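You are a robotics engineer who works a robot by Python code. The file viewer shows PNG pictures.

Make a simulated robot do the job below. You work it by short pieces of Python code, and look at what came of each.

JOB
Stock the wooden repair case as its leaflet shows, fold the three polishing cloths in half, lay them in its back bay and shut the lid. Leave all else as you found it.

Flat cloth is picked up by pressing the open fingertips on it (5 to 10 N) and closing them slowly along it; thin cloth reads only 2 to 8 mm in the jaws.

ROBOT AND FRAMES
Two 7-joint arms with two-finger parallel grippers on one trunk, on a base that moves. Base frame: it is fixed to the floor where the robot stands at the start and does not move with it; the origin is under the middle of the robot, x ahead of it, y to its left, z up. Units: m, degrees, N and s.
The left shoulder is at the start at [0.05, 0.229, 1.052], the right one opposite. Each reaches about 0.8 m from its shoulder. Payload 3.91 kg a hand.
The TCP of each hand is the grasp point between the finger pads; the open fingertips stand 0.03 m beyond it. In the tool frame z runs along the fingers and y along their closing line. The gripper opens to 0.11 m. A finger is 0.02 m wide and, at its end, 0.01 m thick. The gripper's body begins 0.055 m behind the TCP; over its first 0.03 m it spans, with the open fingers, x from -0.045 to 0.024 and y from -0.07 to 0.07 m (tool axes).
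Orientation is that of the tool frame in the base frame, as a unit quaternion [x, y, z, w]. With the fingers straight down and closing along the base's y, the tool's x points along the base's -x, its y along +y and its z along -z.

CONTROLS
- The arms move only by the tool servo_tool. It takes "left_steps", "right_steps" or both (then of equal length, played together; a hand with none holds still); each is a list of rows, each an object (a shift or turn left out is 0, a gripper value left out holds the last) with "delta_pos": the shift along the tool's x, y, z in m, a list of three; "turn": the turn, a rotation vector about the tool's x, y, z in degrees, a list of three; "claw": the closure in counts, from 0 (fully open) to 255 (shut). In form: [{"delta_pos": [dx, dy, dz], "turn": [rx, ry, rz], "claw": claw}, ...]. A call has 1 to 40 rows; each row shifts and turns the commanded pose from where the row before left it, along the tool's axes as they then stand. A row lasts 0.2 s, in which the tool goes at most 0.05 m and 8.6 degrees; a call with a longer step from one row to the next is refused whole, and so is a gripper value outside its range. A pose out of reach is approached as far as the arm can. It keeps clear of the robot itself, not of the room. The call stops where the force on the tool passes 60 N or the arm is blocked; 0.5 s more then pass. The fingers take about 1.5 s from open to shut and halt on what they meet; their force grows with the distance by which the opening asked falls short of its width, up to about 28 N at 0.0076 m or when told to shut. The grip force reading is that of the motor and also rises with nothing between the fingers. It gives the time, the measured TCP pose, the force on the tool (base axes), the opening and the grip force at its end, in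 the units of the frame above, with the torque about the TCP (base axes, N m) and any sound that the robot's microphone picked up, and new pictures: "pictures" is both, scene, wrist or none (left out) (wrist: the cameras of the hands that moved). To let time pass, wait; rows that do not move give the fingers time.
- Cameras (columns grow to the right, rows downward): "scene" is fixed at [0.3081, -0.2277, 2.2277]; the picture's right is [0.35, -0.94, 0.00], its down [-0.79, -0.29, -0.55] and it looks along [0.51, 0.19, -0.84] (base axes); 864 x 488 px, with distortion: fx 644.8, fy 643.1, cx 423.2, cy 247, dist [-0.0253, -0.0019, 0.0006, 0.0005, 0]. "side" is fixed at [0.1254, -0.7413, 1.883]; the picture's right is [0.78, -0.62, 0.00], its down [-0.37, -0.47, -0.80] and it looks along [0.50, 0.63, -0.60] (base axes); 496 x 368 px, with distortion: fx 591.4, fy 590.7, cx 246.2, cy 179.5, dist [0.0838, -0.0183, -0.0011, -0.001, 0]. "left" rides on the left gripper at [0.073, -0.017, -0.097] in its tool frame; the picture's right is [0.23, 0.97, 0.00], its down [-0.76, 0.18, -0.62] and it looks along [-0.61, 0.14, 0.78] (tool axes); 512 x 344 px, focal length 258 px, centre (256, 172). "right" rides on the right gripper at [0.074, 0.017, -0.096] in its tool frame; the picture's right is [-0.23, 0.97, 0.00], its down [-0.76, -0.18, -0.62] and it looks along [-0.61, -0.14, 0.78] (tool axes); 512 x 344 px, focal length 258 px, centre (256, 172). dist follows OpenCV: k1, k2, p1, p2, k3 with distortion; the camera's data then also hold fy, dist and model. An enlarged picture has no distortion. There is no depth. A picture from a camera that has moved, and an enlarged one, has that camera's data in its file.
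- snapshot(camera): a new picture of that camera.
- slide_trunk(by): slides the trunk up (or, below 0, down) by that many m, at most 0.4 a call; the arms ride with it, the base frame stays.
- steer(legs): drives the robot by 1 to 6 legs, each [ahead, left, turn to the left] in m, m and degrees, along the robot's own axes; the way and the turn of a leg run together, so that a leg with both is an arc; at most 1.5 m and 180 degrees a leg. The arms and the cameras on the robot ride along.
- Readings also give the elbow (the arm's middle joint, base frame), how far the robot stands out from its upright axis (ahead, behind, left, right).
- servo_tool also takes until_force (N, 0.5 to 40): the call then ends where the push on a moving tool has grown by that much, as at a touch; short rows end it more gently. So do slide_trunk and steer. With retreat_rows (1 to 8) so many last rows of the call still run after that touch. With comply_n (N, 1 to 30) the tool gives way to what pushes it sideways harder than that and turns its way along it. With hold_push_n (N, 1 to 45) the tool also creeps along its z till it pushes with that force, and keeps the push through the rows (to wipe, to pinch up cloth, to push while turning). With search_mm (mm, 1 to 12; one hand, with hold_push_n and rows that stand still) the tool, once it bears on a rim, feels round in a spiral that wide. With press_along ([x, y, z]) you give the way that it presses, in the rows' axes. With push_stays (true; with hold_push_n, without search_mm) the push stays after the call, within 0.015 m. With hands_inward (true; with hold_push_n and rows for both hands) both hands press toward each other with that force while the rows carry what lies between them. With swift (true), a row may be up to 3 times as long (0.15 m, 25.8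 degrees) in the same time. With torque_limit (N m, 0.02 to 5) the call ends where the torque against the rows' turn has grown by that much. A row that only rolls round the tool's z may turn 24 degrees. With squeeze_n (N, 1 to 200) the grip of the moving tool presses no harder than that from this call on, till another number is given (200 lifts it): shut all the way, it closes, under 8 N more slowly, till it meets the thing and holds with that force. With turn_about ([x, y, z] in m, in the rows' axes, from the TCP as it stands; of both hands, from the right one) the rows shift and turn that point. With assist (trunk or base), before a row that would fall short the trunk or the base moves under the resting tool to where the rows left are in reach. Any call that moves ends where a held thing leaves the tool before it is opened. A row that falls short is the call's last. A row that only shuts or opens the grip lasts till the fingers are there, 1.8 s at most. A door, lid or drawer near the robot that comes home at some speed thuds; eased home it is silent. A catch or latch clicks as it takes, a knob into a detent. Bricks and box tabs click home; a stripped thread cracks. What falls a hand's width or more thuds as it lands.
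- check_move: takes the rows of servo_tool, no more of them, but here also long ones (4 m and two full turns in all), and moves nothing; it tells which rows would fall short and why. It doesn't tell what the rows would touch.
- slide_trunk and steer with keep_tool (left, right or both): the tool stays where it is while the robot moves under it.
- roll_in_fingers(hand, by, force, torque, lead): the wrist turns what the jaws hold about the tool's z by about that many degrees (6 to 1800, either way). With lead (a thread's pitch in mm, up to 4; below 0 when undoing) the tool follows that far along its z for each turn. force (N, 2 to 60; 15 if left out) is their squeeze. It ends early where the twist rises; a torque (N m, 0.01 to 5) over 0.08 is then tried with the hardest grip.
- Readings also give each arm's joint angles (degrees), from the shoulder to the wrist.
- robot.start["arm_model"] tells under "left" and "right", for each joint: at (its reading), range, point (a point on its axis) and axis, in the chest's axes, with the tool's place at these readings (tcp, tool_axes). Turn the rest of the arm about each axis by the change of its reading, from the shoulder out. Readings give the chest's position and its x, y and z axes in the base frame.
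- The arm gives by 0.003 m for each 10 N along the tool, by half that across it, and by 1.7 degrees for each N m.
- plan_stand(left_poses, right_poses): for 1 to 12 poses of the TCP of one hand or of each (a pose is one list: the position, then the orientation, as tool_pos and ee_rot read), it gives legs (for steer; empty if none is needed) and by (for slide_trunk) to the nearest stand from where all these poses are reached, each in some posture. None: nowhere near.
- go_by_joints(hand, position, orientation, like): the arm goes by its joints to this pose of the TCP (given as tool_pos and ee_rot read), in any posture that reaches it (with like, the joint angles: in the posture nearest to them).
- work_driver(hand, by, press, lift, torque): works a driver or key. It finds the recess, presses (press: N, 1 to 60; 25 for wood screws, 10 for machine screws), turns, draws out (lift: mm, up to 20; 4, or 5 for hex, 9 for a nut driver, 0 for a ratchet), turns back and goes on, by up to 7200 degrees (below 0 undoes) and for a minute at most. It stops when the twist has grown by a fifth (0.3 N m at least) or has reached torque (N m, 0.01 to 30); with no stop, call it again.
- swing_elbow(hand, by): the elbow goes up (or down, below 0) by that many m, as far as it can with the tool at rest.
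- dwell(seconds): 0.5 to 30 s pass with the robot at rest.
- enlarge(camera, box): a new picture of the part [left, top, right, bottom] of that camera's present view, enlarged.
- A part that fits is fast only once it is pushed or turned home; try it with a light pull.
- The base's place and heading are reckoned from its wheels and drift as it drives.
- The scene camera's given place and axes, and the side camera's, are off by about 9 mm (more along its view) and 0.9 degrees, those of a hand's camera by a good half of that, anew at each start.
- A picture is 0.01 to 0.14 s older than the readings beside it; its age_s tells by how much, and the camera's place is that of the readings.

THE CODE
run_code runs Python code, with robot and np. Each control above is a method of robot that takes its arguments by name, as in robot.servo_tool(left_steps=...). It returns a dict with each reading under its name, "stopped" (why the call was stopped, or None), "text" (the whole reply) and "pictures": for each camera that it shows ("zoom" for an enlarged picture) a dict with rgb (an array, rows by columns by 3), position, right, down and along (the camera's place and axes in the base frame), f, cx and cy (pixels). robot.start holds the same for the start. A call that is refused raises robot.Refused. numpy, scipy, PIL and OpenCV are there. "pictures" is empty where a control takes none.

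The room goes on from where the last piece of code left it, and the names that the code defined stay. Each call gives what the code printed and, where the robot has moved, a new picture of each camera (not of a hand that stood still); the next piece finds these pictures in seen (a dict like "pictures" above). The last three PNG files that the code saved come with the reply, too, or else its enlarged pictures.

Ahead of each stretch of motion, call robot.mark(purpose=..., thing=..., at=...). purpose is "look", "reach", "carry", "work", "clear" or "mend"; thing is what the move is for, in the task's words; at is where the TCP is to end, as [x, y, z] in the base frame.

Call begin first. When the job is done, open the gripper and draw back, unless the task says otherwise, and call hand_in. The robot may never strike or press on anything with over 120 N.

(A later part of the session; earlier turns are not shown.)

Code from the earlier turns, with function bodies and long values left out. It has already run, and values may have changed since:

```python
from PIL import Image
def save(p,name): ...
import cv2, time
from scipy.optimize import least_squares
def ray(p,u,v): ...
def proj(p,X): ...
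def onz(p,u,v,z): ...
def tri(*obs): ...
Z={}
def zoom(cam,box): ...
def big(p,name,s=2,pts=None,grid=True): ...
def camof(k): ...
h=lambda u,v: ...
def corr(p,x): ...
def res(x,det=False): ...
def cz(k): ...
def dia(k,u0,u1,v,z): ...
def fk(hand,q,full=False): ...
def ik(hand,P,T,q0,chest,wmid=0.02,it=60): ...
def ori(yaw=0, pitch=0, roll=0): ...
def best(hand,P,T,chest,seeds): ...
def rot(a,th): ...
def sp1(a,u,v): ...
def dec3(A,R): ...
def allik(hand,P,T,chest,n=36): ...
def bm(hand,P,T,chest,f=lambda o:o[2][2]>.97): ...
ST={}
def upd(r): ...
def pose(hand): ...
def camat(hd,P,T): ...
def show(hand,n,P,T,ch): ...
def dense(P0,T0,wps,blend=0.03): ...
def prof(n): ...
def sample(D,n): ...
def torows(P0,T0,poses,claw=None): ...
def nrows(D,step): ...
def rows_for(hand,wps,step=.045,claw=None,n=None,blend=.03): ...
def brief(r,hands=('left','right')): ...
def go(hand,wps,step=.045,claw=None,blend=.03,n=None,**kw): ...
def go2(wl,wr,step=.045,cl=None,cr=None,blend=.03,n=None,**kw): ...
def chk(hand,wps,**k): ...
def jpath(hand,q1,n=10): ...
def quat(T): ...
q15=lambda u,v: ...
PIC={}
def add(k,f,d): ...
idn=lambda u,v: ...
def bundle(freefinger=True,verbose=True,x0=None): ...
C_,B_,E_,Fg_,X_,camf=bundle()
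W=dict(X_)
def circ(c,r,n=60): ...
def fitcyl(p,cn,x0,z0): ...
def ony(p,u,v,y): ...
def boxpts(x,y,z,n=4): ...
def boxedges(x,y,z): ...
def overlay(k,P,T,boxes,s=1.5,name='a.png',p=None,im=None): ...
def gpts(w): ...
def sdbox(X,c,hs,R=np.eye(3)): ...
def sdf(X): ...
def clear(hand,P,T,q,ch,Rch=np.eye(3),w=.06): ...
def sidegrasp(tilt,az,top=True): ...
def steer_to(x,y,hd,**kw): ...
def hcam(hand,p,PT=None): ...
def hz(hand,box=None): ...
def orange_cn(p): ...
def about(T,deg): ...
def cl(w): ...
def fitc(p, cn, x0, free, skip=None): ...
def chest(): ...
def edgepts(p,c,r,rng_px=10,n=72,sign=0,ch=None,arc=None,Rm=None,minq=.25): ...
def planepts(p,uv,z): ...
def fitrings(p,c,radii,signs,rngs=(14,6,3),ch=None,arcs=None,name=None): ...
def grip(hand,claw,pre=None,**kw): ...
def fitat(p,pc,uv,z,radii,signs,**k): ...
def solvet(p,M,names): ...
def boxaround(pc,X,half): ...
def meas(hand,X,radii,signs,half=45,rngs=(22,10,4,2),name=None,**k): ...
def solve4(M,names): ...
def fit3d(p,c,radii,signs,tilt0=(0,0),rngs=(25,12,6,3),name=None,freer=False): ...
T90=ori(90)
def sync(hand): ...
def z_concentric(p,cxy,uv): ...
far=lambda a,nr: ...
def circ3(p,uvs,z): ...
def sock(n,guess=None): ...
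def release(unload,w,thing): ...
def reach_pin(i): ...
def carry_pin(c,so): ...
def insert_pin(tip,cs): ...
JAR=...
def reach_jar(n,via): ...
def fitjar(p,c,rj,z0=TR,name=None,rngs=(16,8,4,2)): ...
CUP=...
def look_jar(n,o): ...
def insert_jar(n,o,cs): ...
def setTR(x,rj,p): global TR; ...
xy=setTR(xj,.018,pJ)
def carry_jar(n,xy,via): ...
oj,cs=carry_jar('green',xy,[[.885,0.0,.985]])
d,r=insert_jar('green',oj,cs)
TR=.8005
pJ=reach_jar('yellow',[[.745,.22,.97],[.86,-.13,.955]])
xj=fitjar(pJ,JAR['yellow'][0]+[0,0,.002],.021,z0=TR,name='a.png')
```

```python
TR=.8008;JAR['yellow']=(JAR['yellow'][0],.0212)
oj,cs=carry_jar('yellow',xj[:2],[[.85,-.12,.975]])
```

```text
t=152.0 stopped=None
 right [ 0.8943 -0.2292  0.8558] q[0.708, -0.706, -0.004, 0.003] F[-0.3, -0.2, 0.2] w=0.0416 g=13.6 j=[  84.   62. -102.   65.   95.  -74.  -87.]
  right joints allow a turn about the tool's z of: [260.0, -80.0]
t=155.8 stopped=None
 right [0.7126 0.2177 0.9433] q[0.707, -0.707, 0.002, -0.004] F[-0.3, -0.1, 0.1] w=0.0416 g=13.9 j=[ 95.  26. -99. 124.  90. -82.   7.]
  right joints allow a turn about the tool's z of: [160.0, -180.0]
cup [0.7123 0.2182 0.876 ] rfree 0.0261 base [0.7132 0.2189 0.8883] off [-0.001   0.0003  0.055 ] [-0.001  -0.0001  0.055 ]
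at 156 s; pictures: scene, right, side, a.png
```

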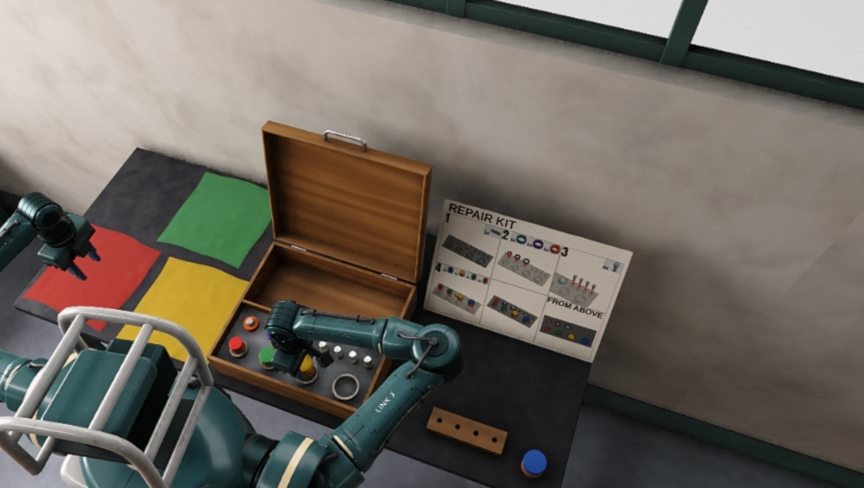

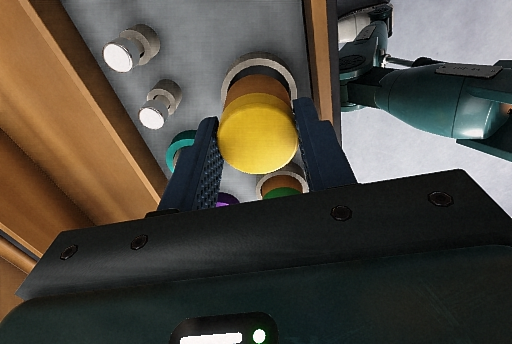

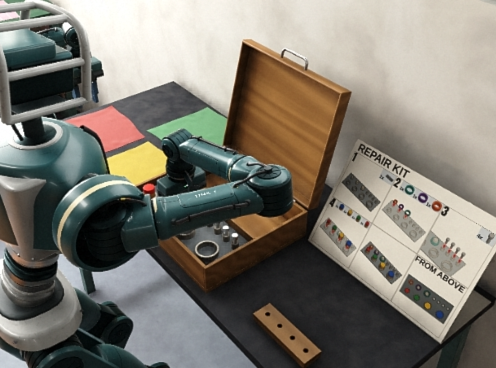

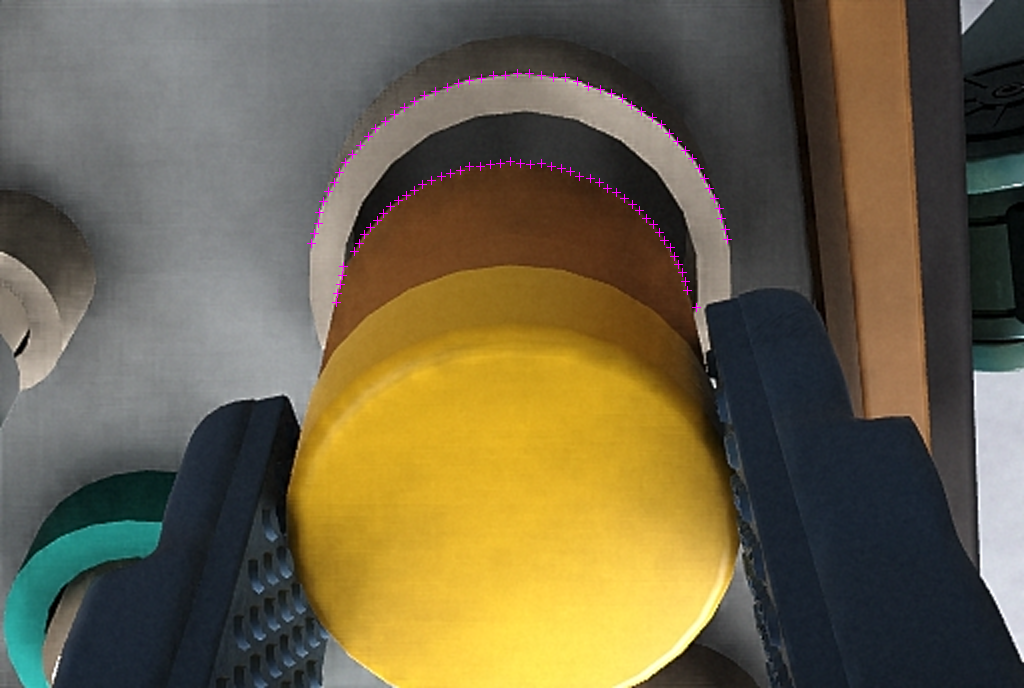

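```python
d,r=insert_jar('yellow',oj,cs)
assert d>.012
release(0,.050,'yellow jar')
JAR['blue']=(np.array([.7078,-.3095,.843]),.0242);TR=.8005
pJ=reach_jar('blue',[[.715,.03,.965],[.71,-.2,.935]])
xj=fitjar(pJ,JAR['blue'][0],.024,z0=TR,name='a.png')
```

```text
t=158.1 stopped=stopped in row 8 (right hand): the force on the tool changed by as much as was asked; the commanded pose now lies on the row's line, as far along as the tool got
 right [0.7121 0.2173 0.9161] q[-0.707, 0.707, 0.001, -0.001] F[-0.5, -0.3, 1.1] w=0.0416 g=13.7 j=[  92.   26. -102.  123.   86.  -80.    7.]
  right joints allow a turn about the tool's z of: [160.0, -180.0]
  stopped in row 8 (right hand): the force on the tool changed by as much as was asked; the commanded pose now lies on the row's line, as far along as the tool got
depth [-0.0001  0.0002 -0.0149]
t=158.7 stopped=None
 right [0.7121 0.2173 0.9161] q[-0.707, 0.707, 0.001, -0.001] F[-0.3, -0.3, 0.2] w=0.0505 g=0.0 j=[  92.   26. -102.  123.   86.  -80.    7.]
  right joints allow a turn about the tool's z of: [160.0, -180.0]
t=162.4 stopped=None
 right [ 0.7064 -0.3097  0.8607] q[0.707, -0.707, 0.001, 0.002] F[-0.2, -0.3, 0.3] w=0.0706 g=0.3 j=[  91.   97. -109.   93.   89.  -72.  -94.]
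  right joints allow a turn about the tool's z of: [260.0, -80.0]
jar [ 0.7066 -0.311   0.0242  0.0243  0.8428] err 0.063
at 162 s; pictures: scene, right, side, b.png, a.png
```

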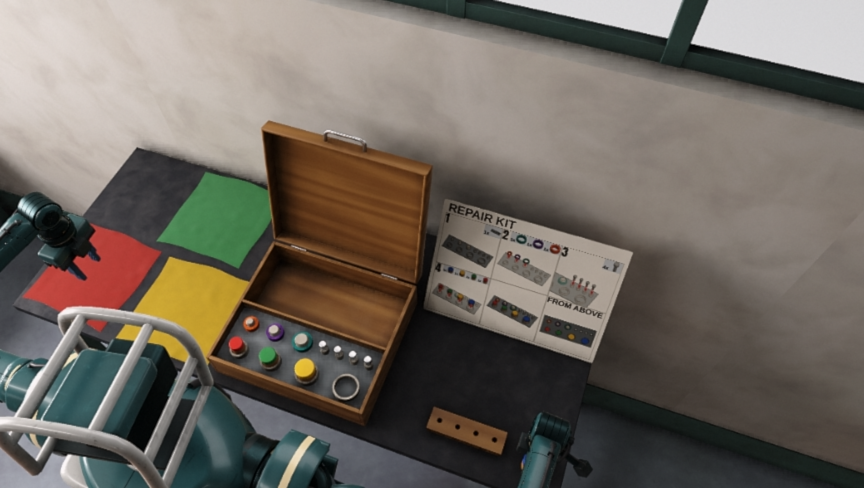

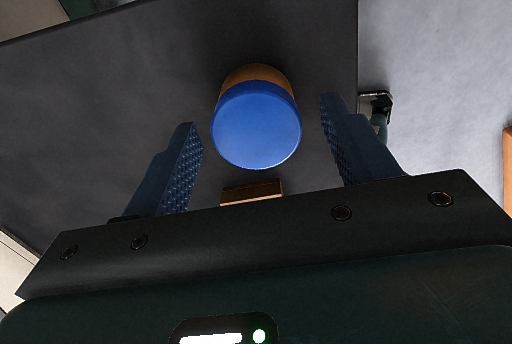

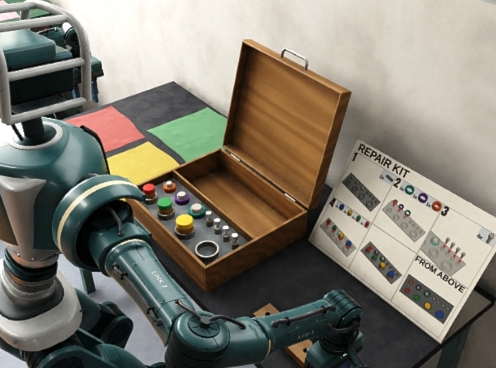

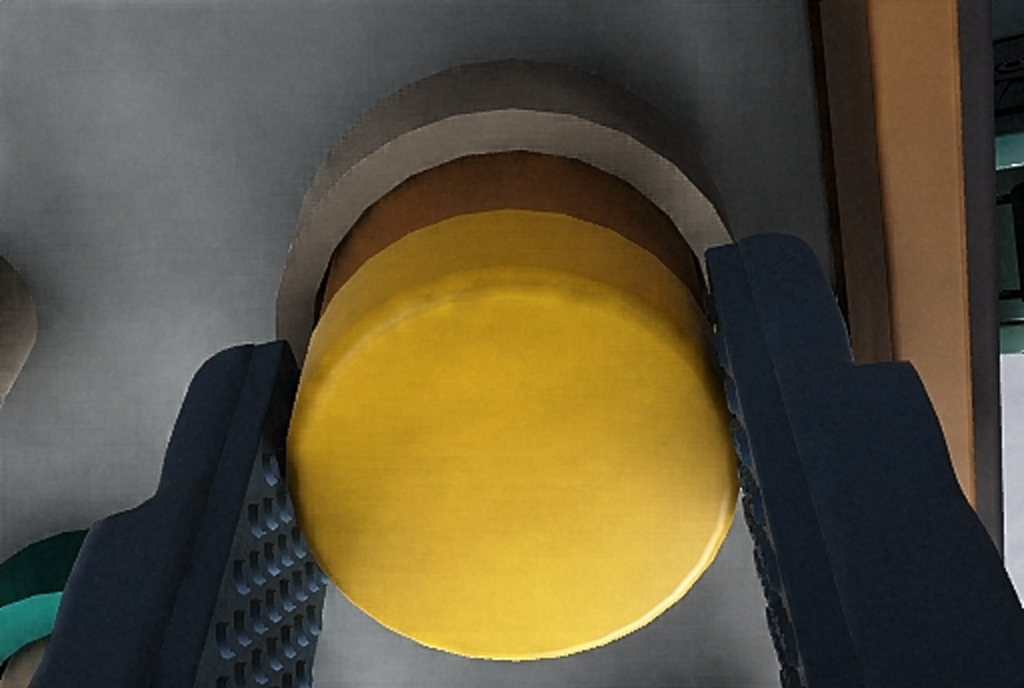

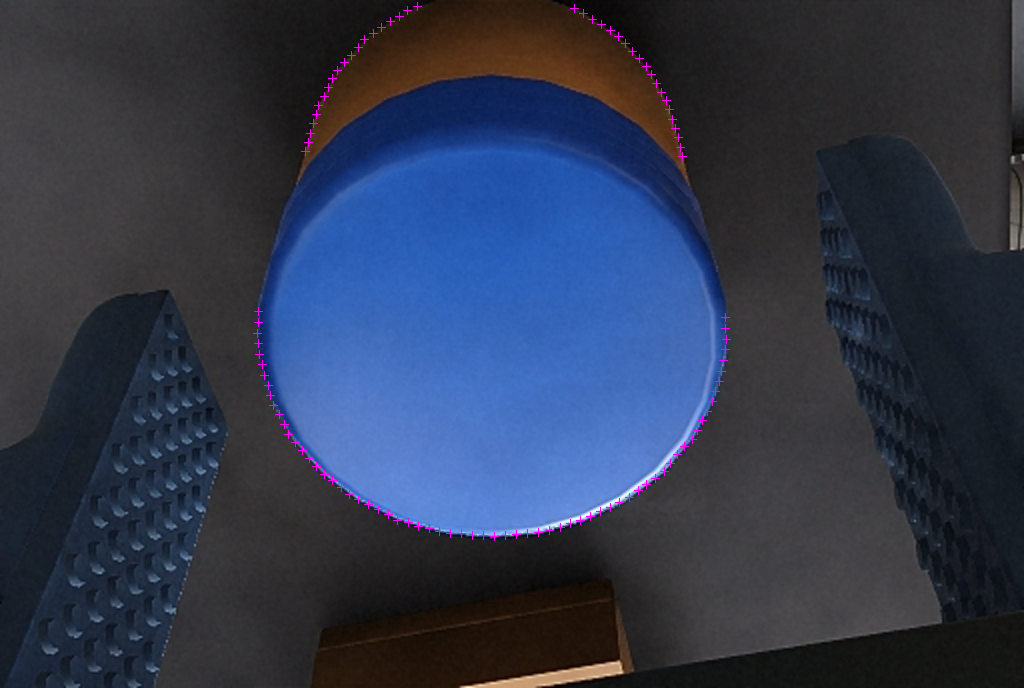

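```python
Z['scN']=zoom('scene',[190,230,430,430]);save(Z['scN'],'c.png')
def look_jar(n,o):
    cu,rc=CUP[n];rj=JAR[n][1];P,T=pose('right');p=hz('right',[160,35,360,169])
    cs=cu.copy()
    for rg_ in(12,6,3):
        E=edgepts(p,cs,rc+.004,rg_,n=120,sign=-1,arc=lambda a,nr:nr[1]<-.15);Q=planepts(p,E,cs[2])[:,:2]
        s=least_squares(lambda x:np.linalg.norm(Q-x[:2],axis=1)-x[2],np.r_[cs[:2],rc+.004],loss='cauchy',f_scale=1e-4,x_scale=.001);rfree=s.x[2]
        s=least_squares(lambda x:np.linalg.norm(Q-x,axis=1)-rc-.004,cs[:2],loss='cauchy',f_scale=1e-4,x_scale=.001);cs[:2]=s.x
    b=P+T@o
    for rg_ in(10,5,3):
        E2=edgepts(p,b,rj,rg_,n=120,sign=0,arc=lambda a,nr:nr[1]<-.15);Q=planepts(p,E2,b[2])[:,:2]
        s=least_squares(lambda x:np.linalg.norm(Q-x,axis=1)-rj,b[:2],loss='cauchy',f_scale=1e-4,x_scale=.001);b[:2]=s.x
    o2=T.T@(b-P);print('cup',cs,'rfree',round(rfree,4),'base',b,'off',o,o2);big(p,'a.png',pts=np.vstack([E,E2]));return o2,cs
oj,cs=carry_jar('blue',xj[:2],[[.712,-.12,.98]])
```

```text
t=164.1 stopped=None
 right [ 0.7064 -0.3096  0.8608] q[0.707, -0.707, 0.001, 0.002] F[-0.3, -0.1, 0.4] w=0.0472 g=16.6 j=[  91.   97. -109.   93.   89.  -72.  -93.]
  right joints allow a turn about the tool's z of: [260.0, -80.0]
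t=167.6 stopped=None
 right [0.7138 0.1256 0.9505] q[-0.707, 0.708, 0.0, -0.001] F[-0.4, -0.2, -0.1] w=0.0472 g=16.3 j=[ 96.  46. -99. 132.  90. -84.  -4.]
  right joints allow a turn about the tool's z of: [170.0, -160.0]
cup [0.7129 0.1224 0.876 ] rfree 0.0291 base [0.7139 0.1248 0.8902] off [0.0011 0.0003 0.0603] [ 0.0007 -0.0002  0.0603]
at 168 s; pictures: scene, right, side, c.png, a.png
```

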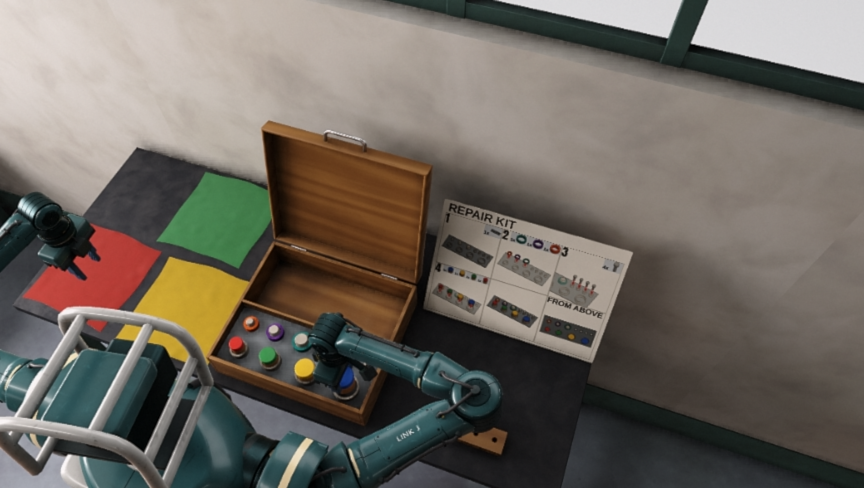

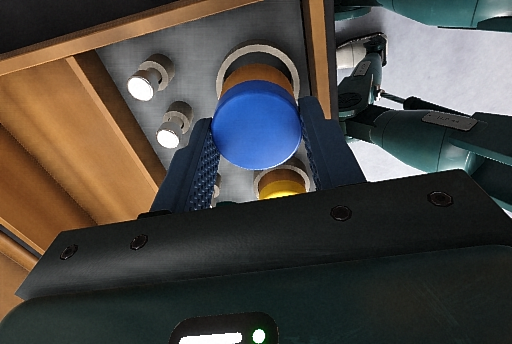

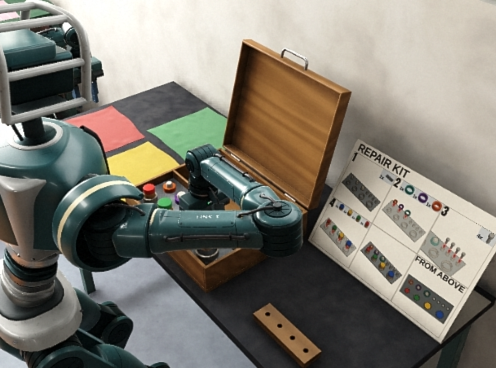

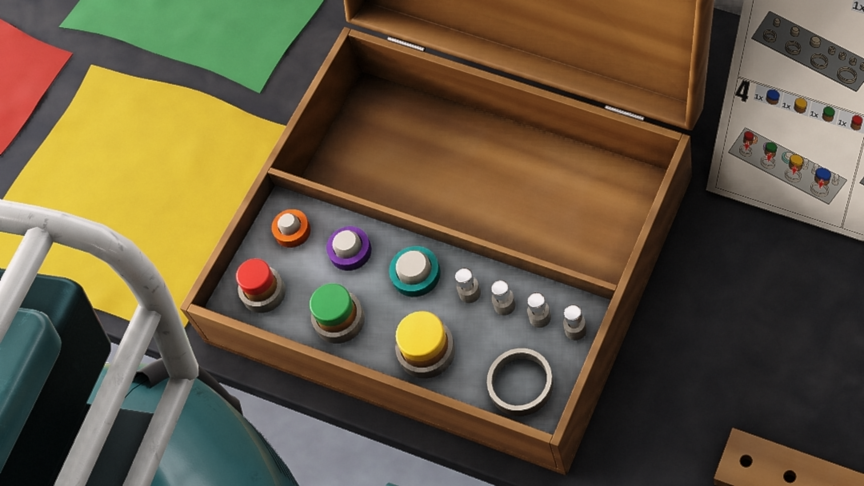

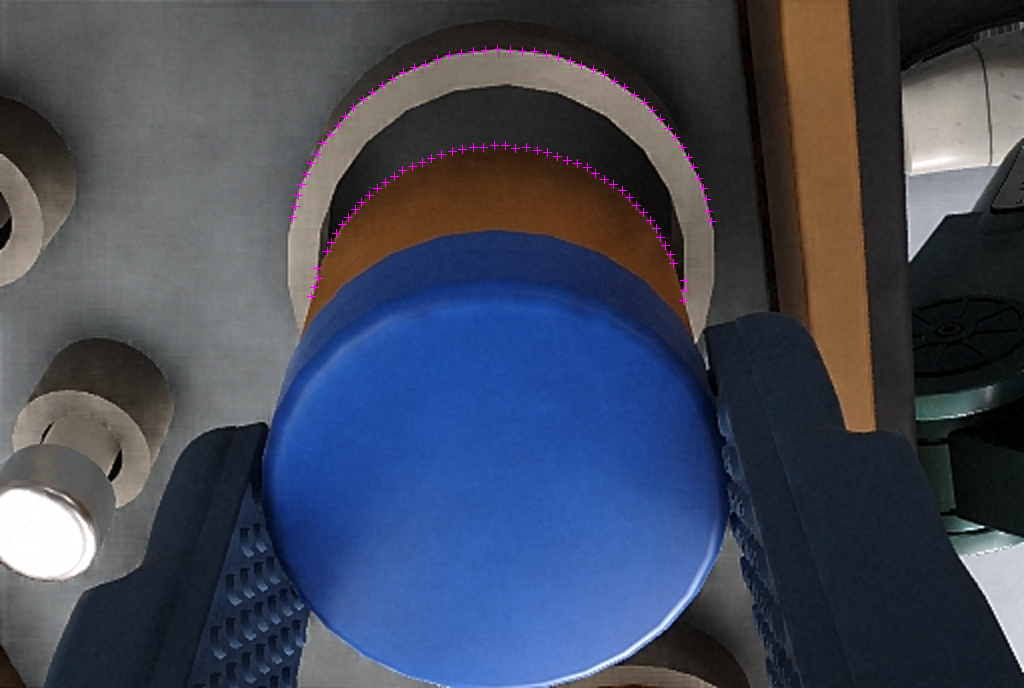

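```python
d,r=insert_jar('blue',oj,cs)
assert d>.012
release(0,.056,'blue jar')
# cloth outlines from the fixed camera and the left hand
Z['scO']=zoom('scene',[0,130,300,390]);save(Z['scO'],'a.png')
```

```text
t=169.8 stopped=stopped in row 8 (right hand): the force on the tool changed by as much as was asked; the commanded pose now lies on the row's line, as far along as the tool got
 right [0.7127 0.123  0.9215] q[-0.707, 0.708, -0.001, 0.0] F[-0.4, -0.3, 1.2] w=0.0472 g=16.8 j=[  92.   46. -102.  132.   85.  -82.   -4.]
  right joints allow a turn about the tool's z of: [170.0, -160.0]
  stopped in row 8 (right hand): the force on the tool changed by as much as was asked; the commanded pose now lies on the row's line, as far along as the tool got
depth [-0.0001 -0.0001 -0.0148]
t=170.4 stopped=None
 right [0.7127 0.123  0.9214] q[-0.707, 0.708, -0.001, -0.001] F[-0.3, -0.1, 0.3] w=0.0564 g=0.0 j=[  92.   46. -102.  132.   85.  -82.   -4.]
  right joints allow a turn about the tool's z of: [170.0, -160.0]
at 170 s; pictures: scene, right, side, b.png, a.png
```

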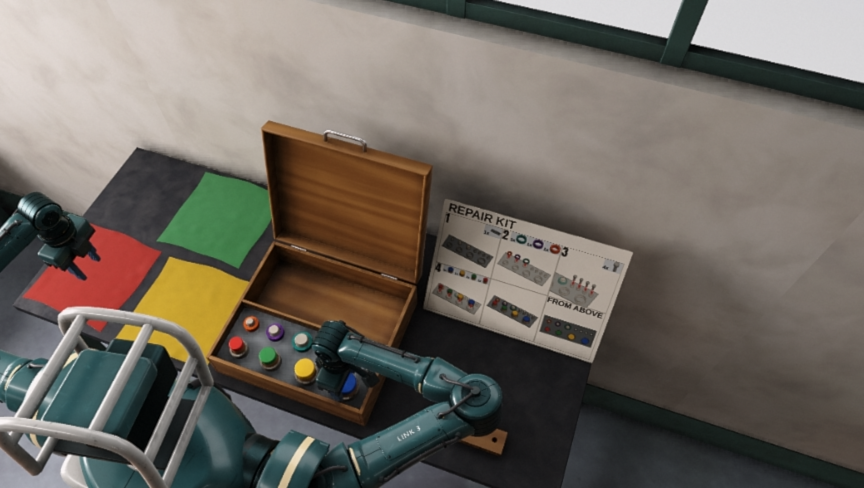

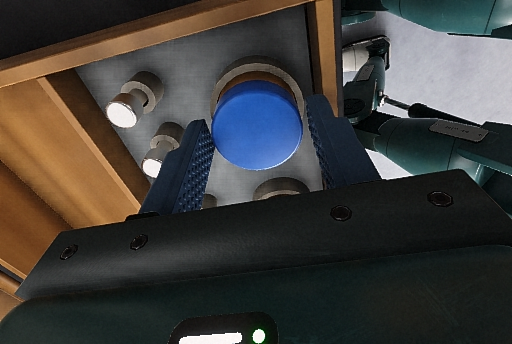

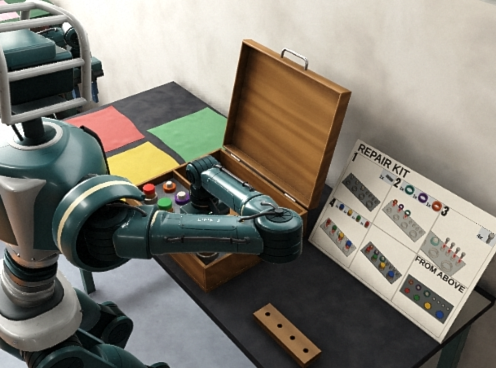

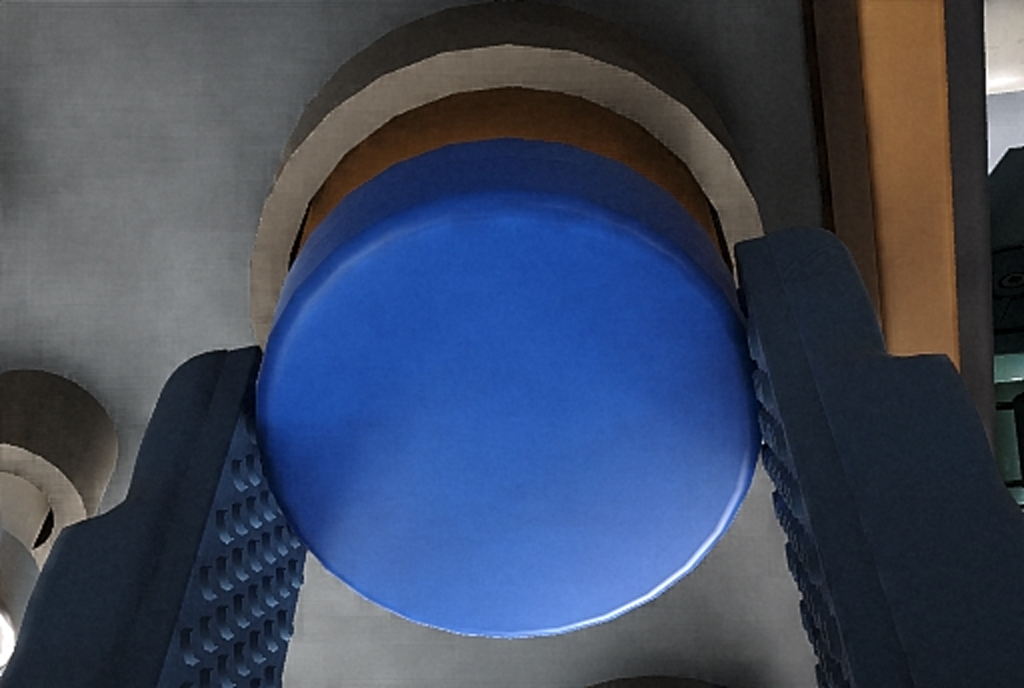

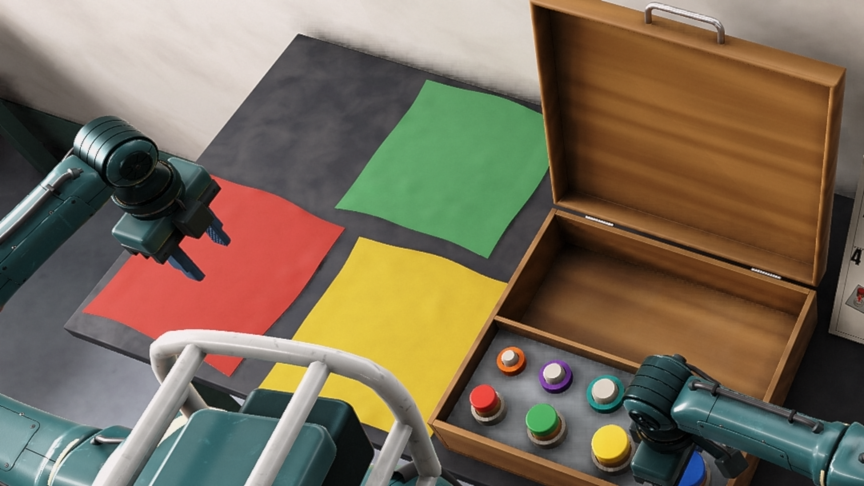

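```python
def cloth_mask(p,col):
    hsv=cv2.cvtColor(p['rgb'],cv2.COLOR_RGB2HSV);H,S,V=[hsv[...,i].astype(int) for i in range(3)]
    m=dict(yellow=(H>20)&(H<34)&(S>120)&(V>90),red=((H<6)|(H>172))&(S>110)&(V>70),green=(H>55)&(H<76)&(S>80)&(V>60))[col]
    return cv2.morphologyEx(m.astype(np.uint8),cv2.MORPH_OPEN,np.ones((3,3)))
def outline(p,col,z):
    cn=max(cv2.findContours(cloth_mask(p,col),cv2.RETR_EXTERNAL,cv2.CHAIN_APPROX_NONE)[0],key=cv2.contourArea)[:,0].astype(float)
    return planepts(p,cn,z)[:,:2]
im=np.full((700,700,3),255,np.uint8);px=lambda Q:np.stack([(1.08-Q[:,1])*1000,(1.25-Q[:,0])*1000],1).astype(np.int32)
for k,cc in(('scC',(0,0,255)),('l1z',(255,0,0))):
    p=camf(k)
    for col in('yellow','red','green'):
        Q=outline(p,col,.8037);cv2.polylines(im,[px(Q)],True,cc,1)
        if k=='scC' or col=='green':
            yc=(Q[:,1].min()+Q[:,1].max())/2
            print(k,col,'y',Q[:,1].min().round(3),Q[:,1].max().round(3),[(round(y,3),Q[np.abs(Q[:,1]-y)<.004,0].min().round(3),Q[np.abs(Q[:,1]-y)<.004,0].max().round(3)) for y in yc+np.array([-.1,-.05,0,.05,.1])])
Image.fromarray(im).save('a.png')
p=camf('lA');p0=dict(p,f=258.5,cx=256,cy=172)
print('leg foot',onz(p0,371,80,0),onz(p0,377,77,0));print(ST['stands out'])
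TL,TRr=ori(-90),ori(90)
for n,ch,x,yc,z in[('yellow',(.475,.585,1.15),.775,.593,.835),('green',(.475,.585,1.15),1.055,.654,.835),('green',(.485,.6,1.15),1.055,.654,.835),('greenhi',(.475,.585,1.15),1.055,.654,.96),('red',(.34,.72,1.15),.785,.877,.835),('gpick',(.45,.46,1.15),.935,.654,.835),('bay',(.45,.46,1.15),.845,.27,.86),('bayhi',(.45,.46,1.15),.95,.27,1.02)]:
    a=bm('left',(x,yc+.085,z),TL,ch,lambda o:o[2][2]>.99 and o[1][5]<0);b=bm('right',(x,yc-.085,z),TRr,ch,lambda o:o[2][2]>.99 and o[1][5]<0);print(n,round(a[0]),a[1].round(0),round(b[0]),b[1].round(0))
```

```text
scC yellow y 0.468 0.72 [(np.float64(0.494), np.float64(0.654), np.float64(0.904)), (np.float64(0.544), np.float64(0.657), np.float64(0.906)), (np.float64(0.594), np.float64(0.655), np.float64(0.91)), (np.float64(0.644), np.float64(0.656), np.float64(0.906)), (np.float64(0.694), np.float64(0.651), np.float64(0.901))]
scC red y 0.745 1.009 [(np.float64(0.777), np.float64(0.655), np.float64(0.906)), (np.float64(0.827), np.float64(0.663), np.float64(0.913)), (np.float64(0.877), np.float64(0.665), np.float64(0.919)), (np.float64(0.927), np.float64(0.669), np.float64(0.916)), (np.float64(0.977), np.float64(0.669), np.float64(0.917))]
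scC green y 0.522 0.778 [(np.float64(0.55), np.float64(0.932), np.float64(1.14)), (np.float64(0.6), np.float64(0.937), np.float64(1.184)), (np.float64(0.65), np.float64(0.936), np.float64(1.187)), (np.float64(0.7), np.float64(0.938), np.float64(1.184)), (np.float64(0.75), np.float64(0.935), np.float64(1.18))]
l1z green y 0.521 0.777 [(np.float64(0.549), np.float64(0.931), np.float64(1.182)), (np.float64(0.599), np.float64(0.936), np.float64(1.185)), (np.float64(0.649), np.float64(0.935), np.float64(1.188)), (np.float64(0.699), np.float64(0.937), np.float64(1.184)), (np.float64(0.749), np.float64(0.933), np.float64(1.182))]
leg foot [0.6942 0.9545 0.    ] [0.6738 0.9763 0.    ]
[0.4, 0.3, 0.6, 0.5]
yellow 18 [ 60.  36. -87. 126.  62. -93.  -0.] 19 [  98.   23. -124.  125.   77.  -60.   14.]
green 40 [  85.   20. -107.   59.   95.  -72.  -51.] 22 [ 77.  -1. -90.  41.  81. -80. -47.]
green 39 [  86.   20. -108.   62.   96.  -71.  -48.] 27 [ 77.   4. -91.  50.  82. -80. -44.]
greenhi 34 [ 100.   23. -108.   65.  104.  -81.  -50.] 25 [ 93.   2. -96.  49.  96. -87. -43.]
red 42 [  83.   51. -104.  102.   81.  -72.  -37.] 23 [ 70.   0. -86.  74.  69. -88. -17.]
gpick 40 [ 79.  51. -97.  91.  82. -75. -48.] 12 [ 75. -11. -91.  52.  77. -82. -26.]
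bay 20 [ 73.  -3. -89.  81.  73. -89.  -6.] 29 [  88.   62. -107.  115.   81.  -73.  -36.]
bayhi 13 [ 96. -10. -88.  53.  94. -95. -26.] 28 [ 111.   49. -109.   91.  104.  -87.  -51.]
at 170 s; pictures: a.png
```

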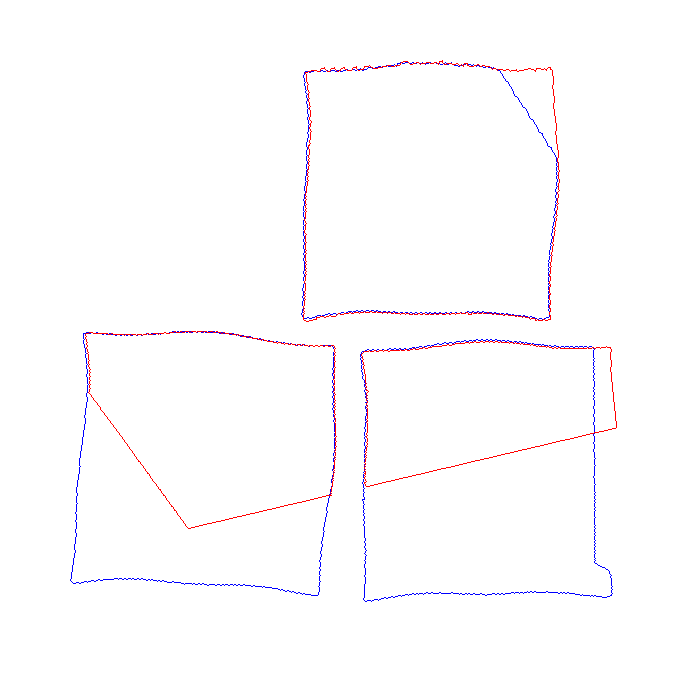

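```python
P,T=pose('right');WP=.040
wl=[([.70,.36,.985],TL)];wr=[(P+[0,0,.045],TRr),([.70,.19,.985],TRr)]
n=11
print(robot.check_move(left_steps=rows_for('left',wl,n=n),right_steps=rows_for('right',wr,n=n))['text'])
robot.mark(purpose='reach',thing='yellow polishing cloth',at=[.78,.505,.832])
rl=rows_for('left',wl,n=n,claw=cl(WP));rr_=rows_for('right',wr,n=n)
for d in rr_[6:]: d['claw']=cl(WP)
print(max(np.linalg.norm(d['delta_pos']) for d in rl))
r=upd(robot.servo_tool(left_steps=rl,right_steps=rr_));brief(r)
```

```text
every row is in reach
0.042748868256833224
t=173.0 stopped=None
 left [0.6997 0.3601 0.9843] q[0.707, 0.707, 0.002, 0.001] F[0.1, -0.1, 0.3] w=0.0419 g=0.1 j=[  82.   34.  -77.  130.   90. -101.    5.]
 right [0.6999 0.1894 0.9855] q[0.707, -0.707, -0.001, -0.003] F[-0.4, -0.1, 0.3] w=0.0403 g=0.1 j=[ 99.  33. -93. 129.  97. -86.   6.]
  left joints allow a turn about the tool's z of: [170.0, -160.0]
  right joints allow a turn about the tool's z of: [170.0, -170.0]
at 173 s; pictures: scene, right, left, side
```

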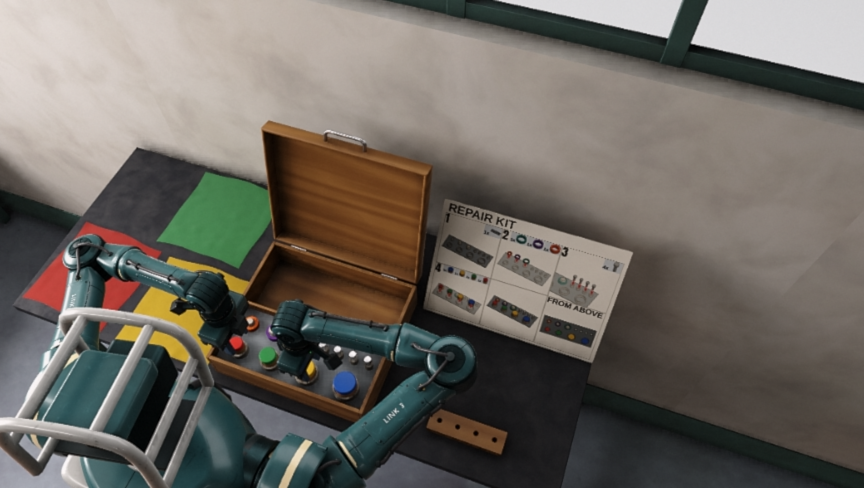

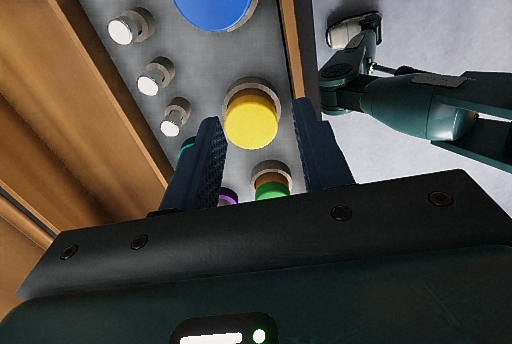

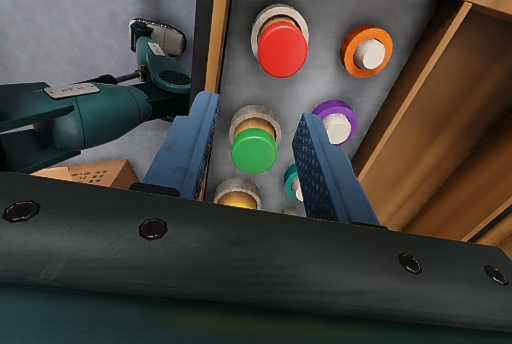

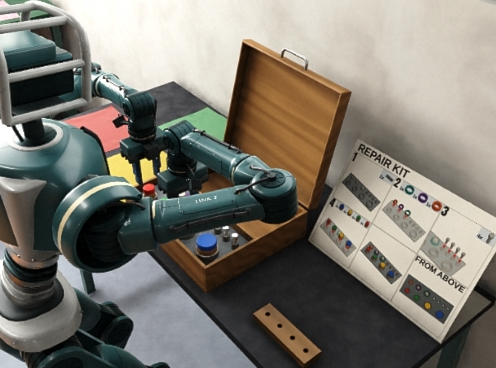

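```python
Z['sdH']=zoom('side',[0,215,205,368]);PIC['sdH']=('side',0,None)
def fcam(p,c): return corr(p,C_[c])
p=fcam(Z['sdH'],'side');pts=[]
im=cv2.resize(p['rgb'],None,fx=2,fy=2,interpolation=cv2.INTER_CUBIC);im=np.clip((im/255.)**.6*255,0,255).astype(np.uint8)
for x in np.arange(0,.31,.05):
    for z in np.arange(.5,1.0,.05):
        u,v=proj(p,[.391+x,.267,z])[0]*2;cv2.circle(im,(int(u),int(v)),2,(255,0,255),-1)
        if abs(x-.15)<.01: cv2.putText(im,f'{z:.2f}',(int(u)+3,int(v)),0,.4,(255,255,0),1)
Image.fromarray(im).save('a.png')
big(hz('right',[300,0,512,142]),'b.png');big(hz('left',[0,10,212,190]),'c.png')
```

```text
at 173 s; pictures: a.png, b.png, c.png
```

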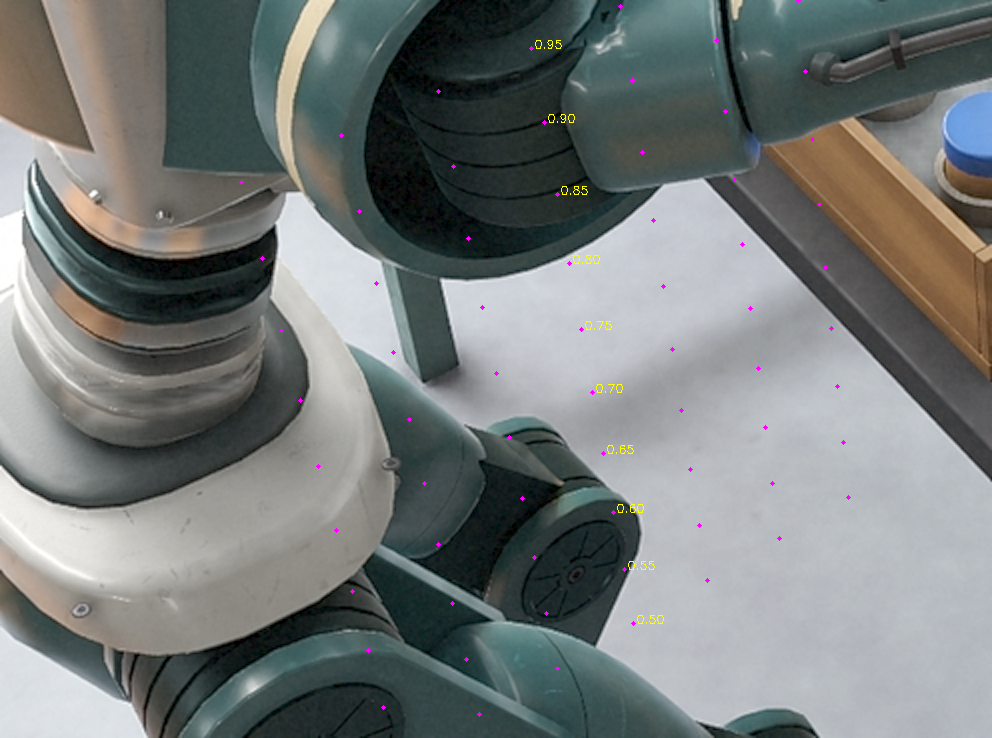

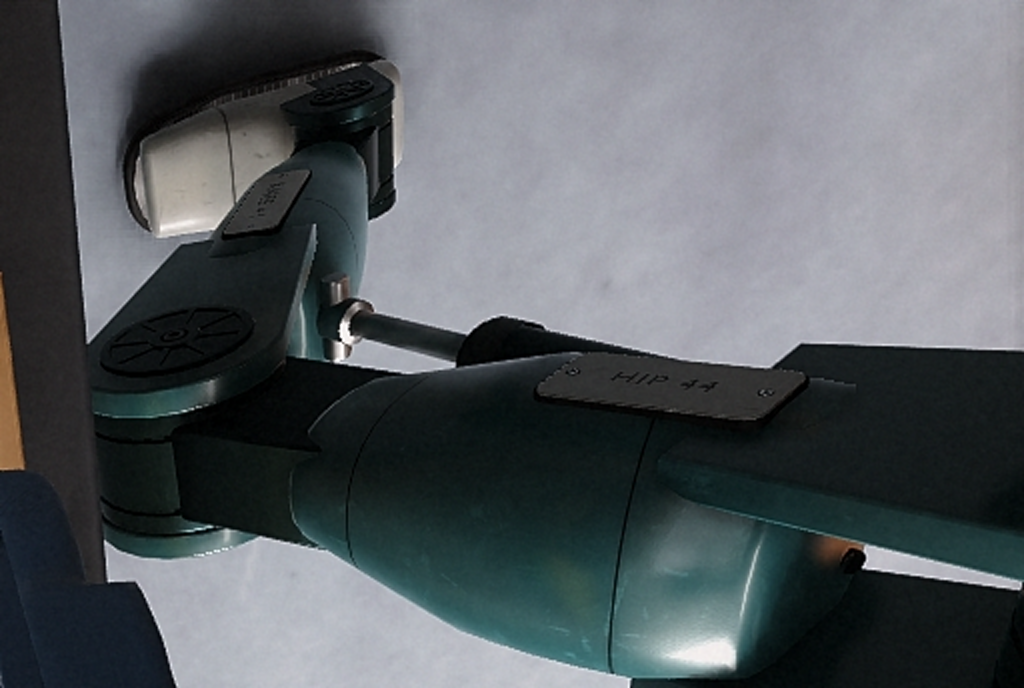

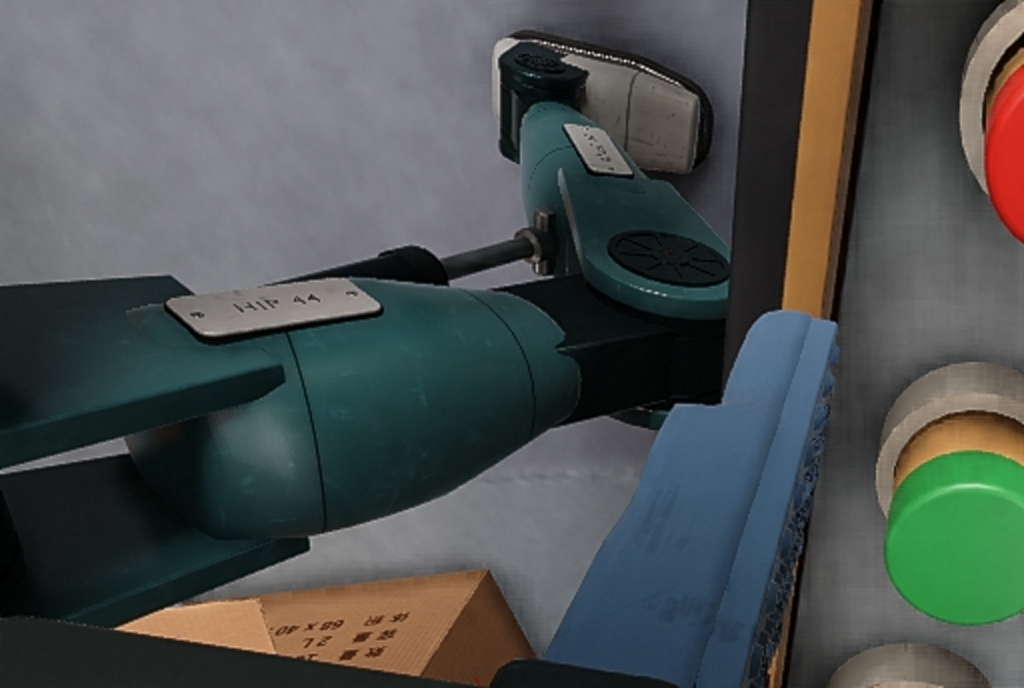

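```python
r=steer_to(.477,.585,0)
pl,pr=hz('left'),hz('right')
def loopx(pts,n=12):
    pts=np.array(pts);return np.vstack([np.linspace(pts[i],pts[(i+1)%len(pts)],n) for i in range(len(pts))])
ref=np.array([W[n] for n in('yBL','yBR','yFR','gFL','gFR','rBR')]+[[.6485,.7155,.8037],[.6555,.761,.8037]])
big(pl,'a.png',pts=proj(pl,ref));big(pr,'b.png',pts=proj(pr,np.vstack([ref-[0,0,.003],W['cFL']-[0,0,.003]])))
```

```text
t=176.2 stopped=None
 left [0.784  0.6797 0.9842] q[0.71, 0.704, 0.001, 0.003] F[-0.1, 0.2, 0.1] w=0.0419 g=0.1 j=[  82.   34.  -77.  130.   90. -101.    5.]
 right [0.7835 0.509  0.9852] q[-0.705, 0.71, 0.0, 0.002] F[-0.5, 0.2, 0.1] w=0.0403 g=0.0 j=[ 99.  33. -93. 129.  97. -86.   6.]
[0.4712, 0.5881, -0.0] [0.4752, 0.5883, 1.15]
at 176 s; pictures: scene, right, left, side, a.png, b.png
```

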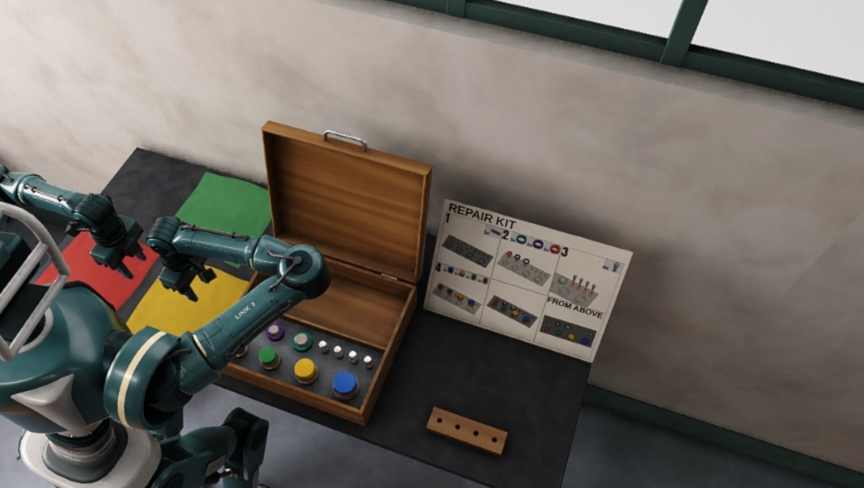

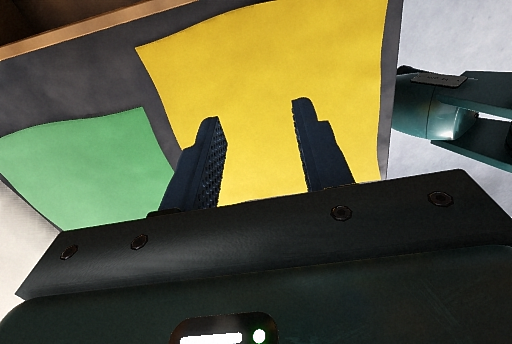

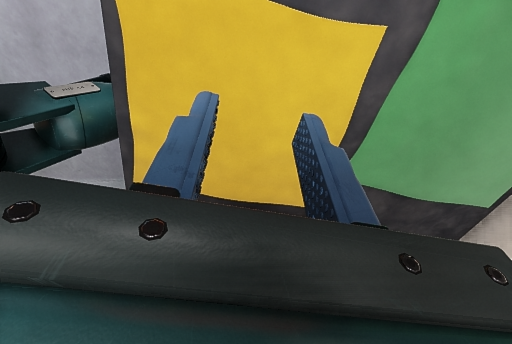

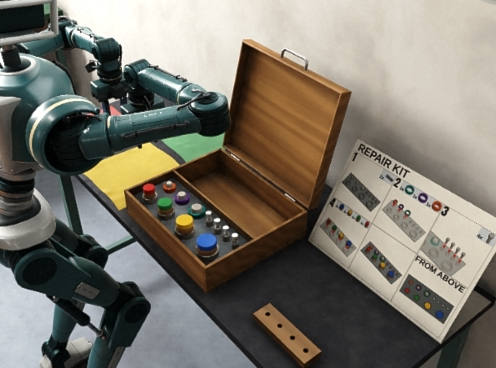

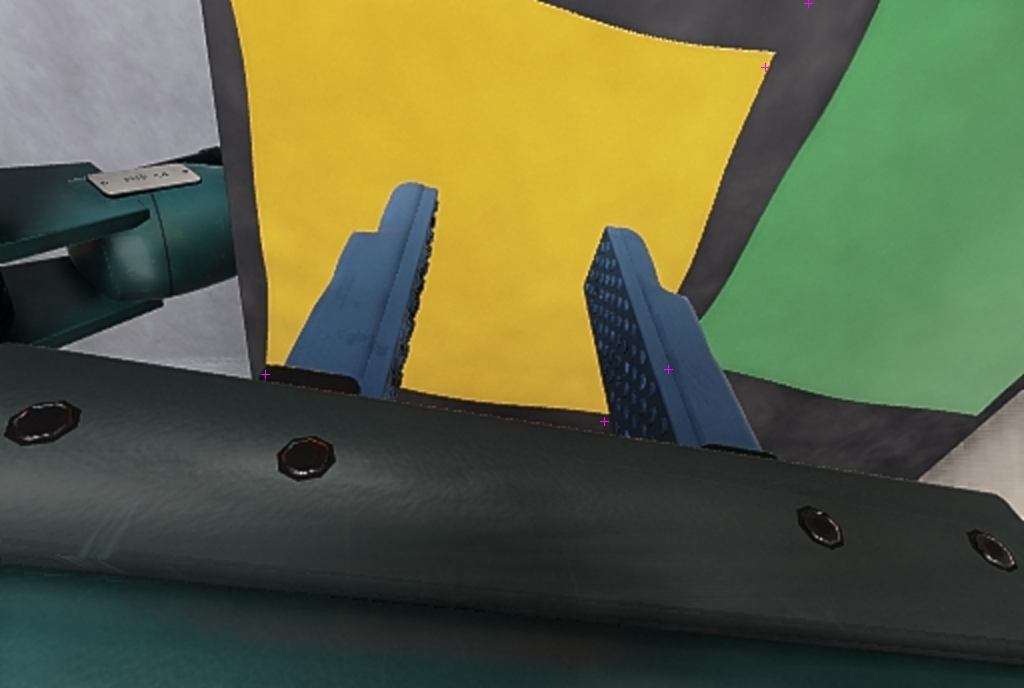

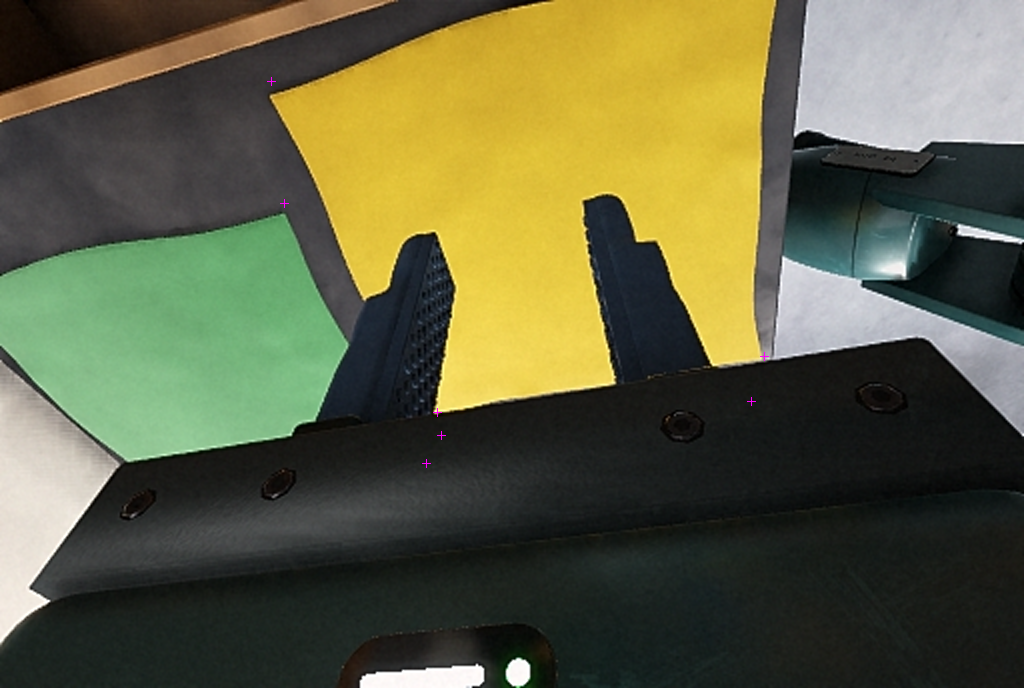

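```python
def edges_at(p,col,z,y,w=.004):
    Q=outline(p,col,z);m=np.abs(Q[:,1]-y)<w;return Q[m,0].min(),Q[m,0].max()
eL=edges_at(pl,'yellow',.803,.682);eR=edges_at(pr,'yellow',.801,.512);print(eL,eR,onz(pl,*h(776,52),.803),onz(pr,*h(270,96),.801),onz(pr,*h(286,213),.801))
PL=np.array([np.mean(eL),.683,.841]);PR=np.array([np.mean(eR),.513,.838]);print(PL,PR)
assert abs(PL[0]-.779)<.006 and abs(PR[0]-.779)<.006
robot.mark(purpose='reach',thing='yellow polishing cloth',at=[float(v) for v in PR])
r=go2([(PL,TL)],[(PR,TRr)],step=.035)
```

```text
(np.float64(0.6554961644236484), np.float64(0.9014997481101139)) (np.float64(0.6590110283362142), np.float64(0.9053734516338929)) [0.9002 0.7261 0.803 ] [0.9068 0.4761 0.801 ] [0.9311 0.5366 0.801 ]
[0.7785 0.683  0.841 ] [0.7822 0.513  0.838 ]
t=178.4 stopped=None
 left [0.7782 0.6817 0.8416] q[0.707, 0.707, 0.002, 0.001] F[0.1, 0.0, 0.3] w=0.0419 g=0.1 j=[ 66.  36. -91. 127.  65. -90.   1.]
 right [0.7819 0.5114 0.8383] q[-0.707, 0.707, 0.0, 0.001] F[-0.3, -0.1, 0.2] w=0.0403 g=0.0 j=[  83.   29. -108.  124.   72.  -76.    8.]
  left joints allow a turn about the tool's z of: [180.0, -190.0]
  right joints allow a turn about the tool's z of: [180.0, -180.0]
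at 178 s; pictures: scene, right, left, side
```

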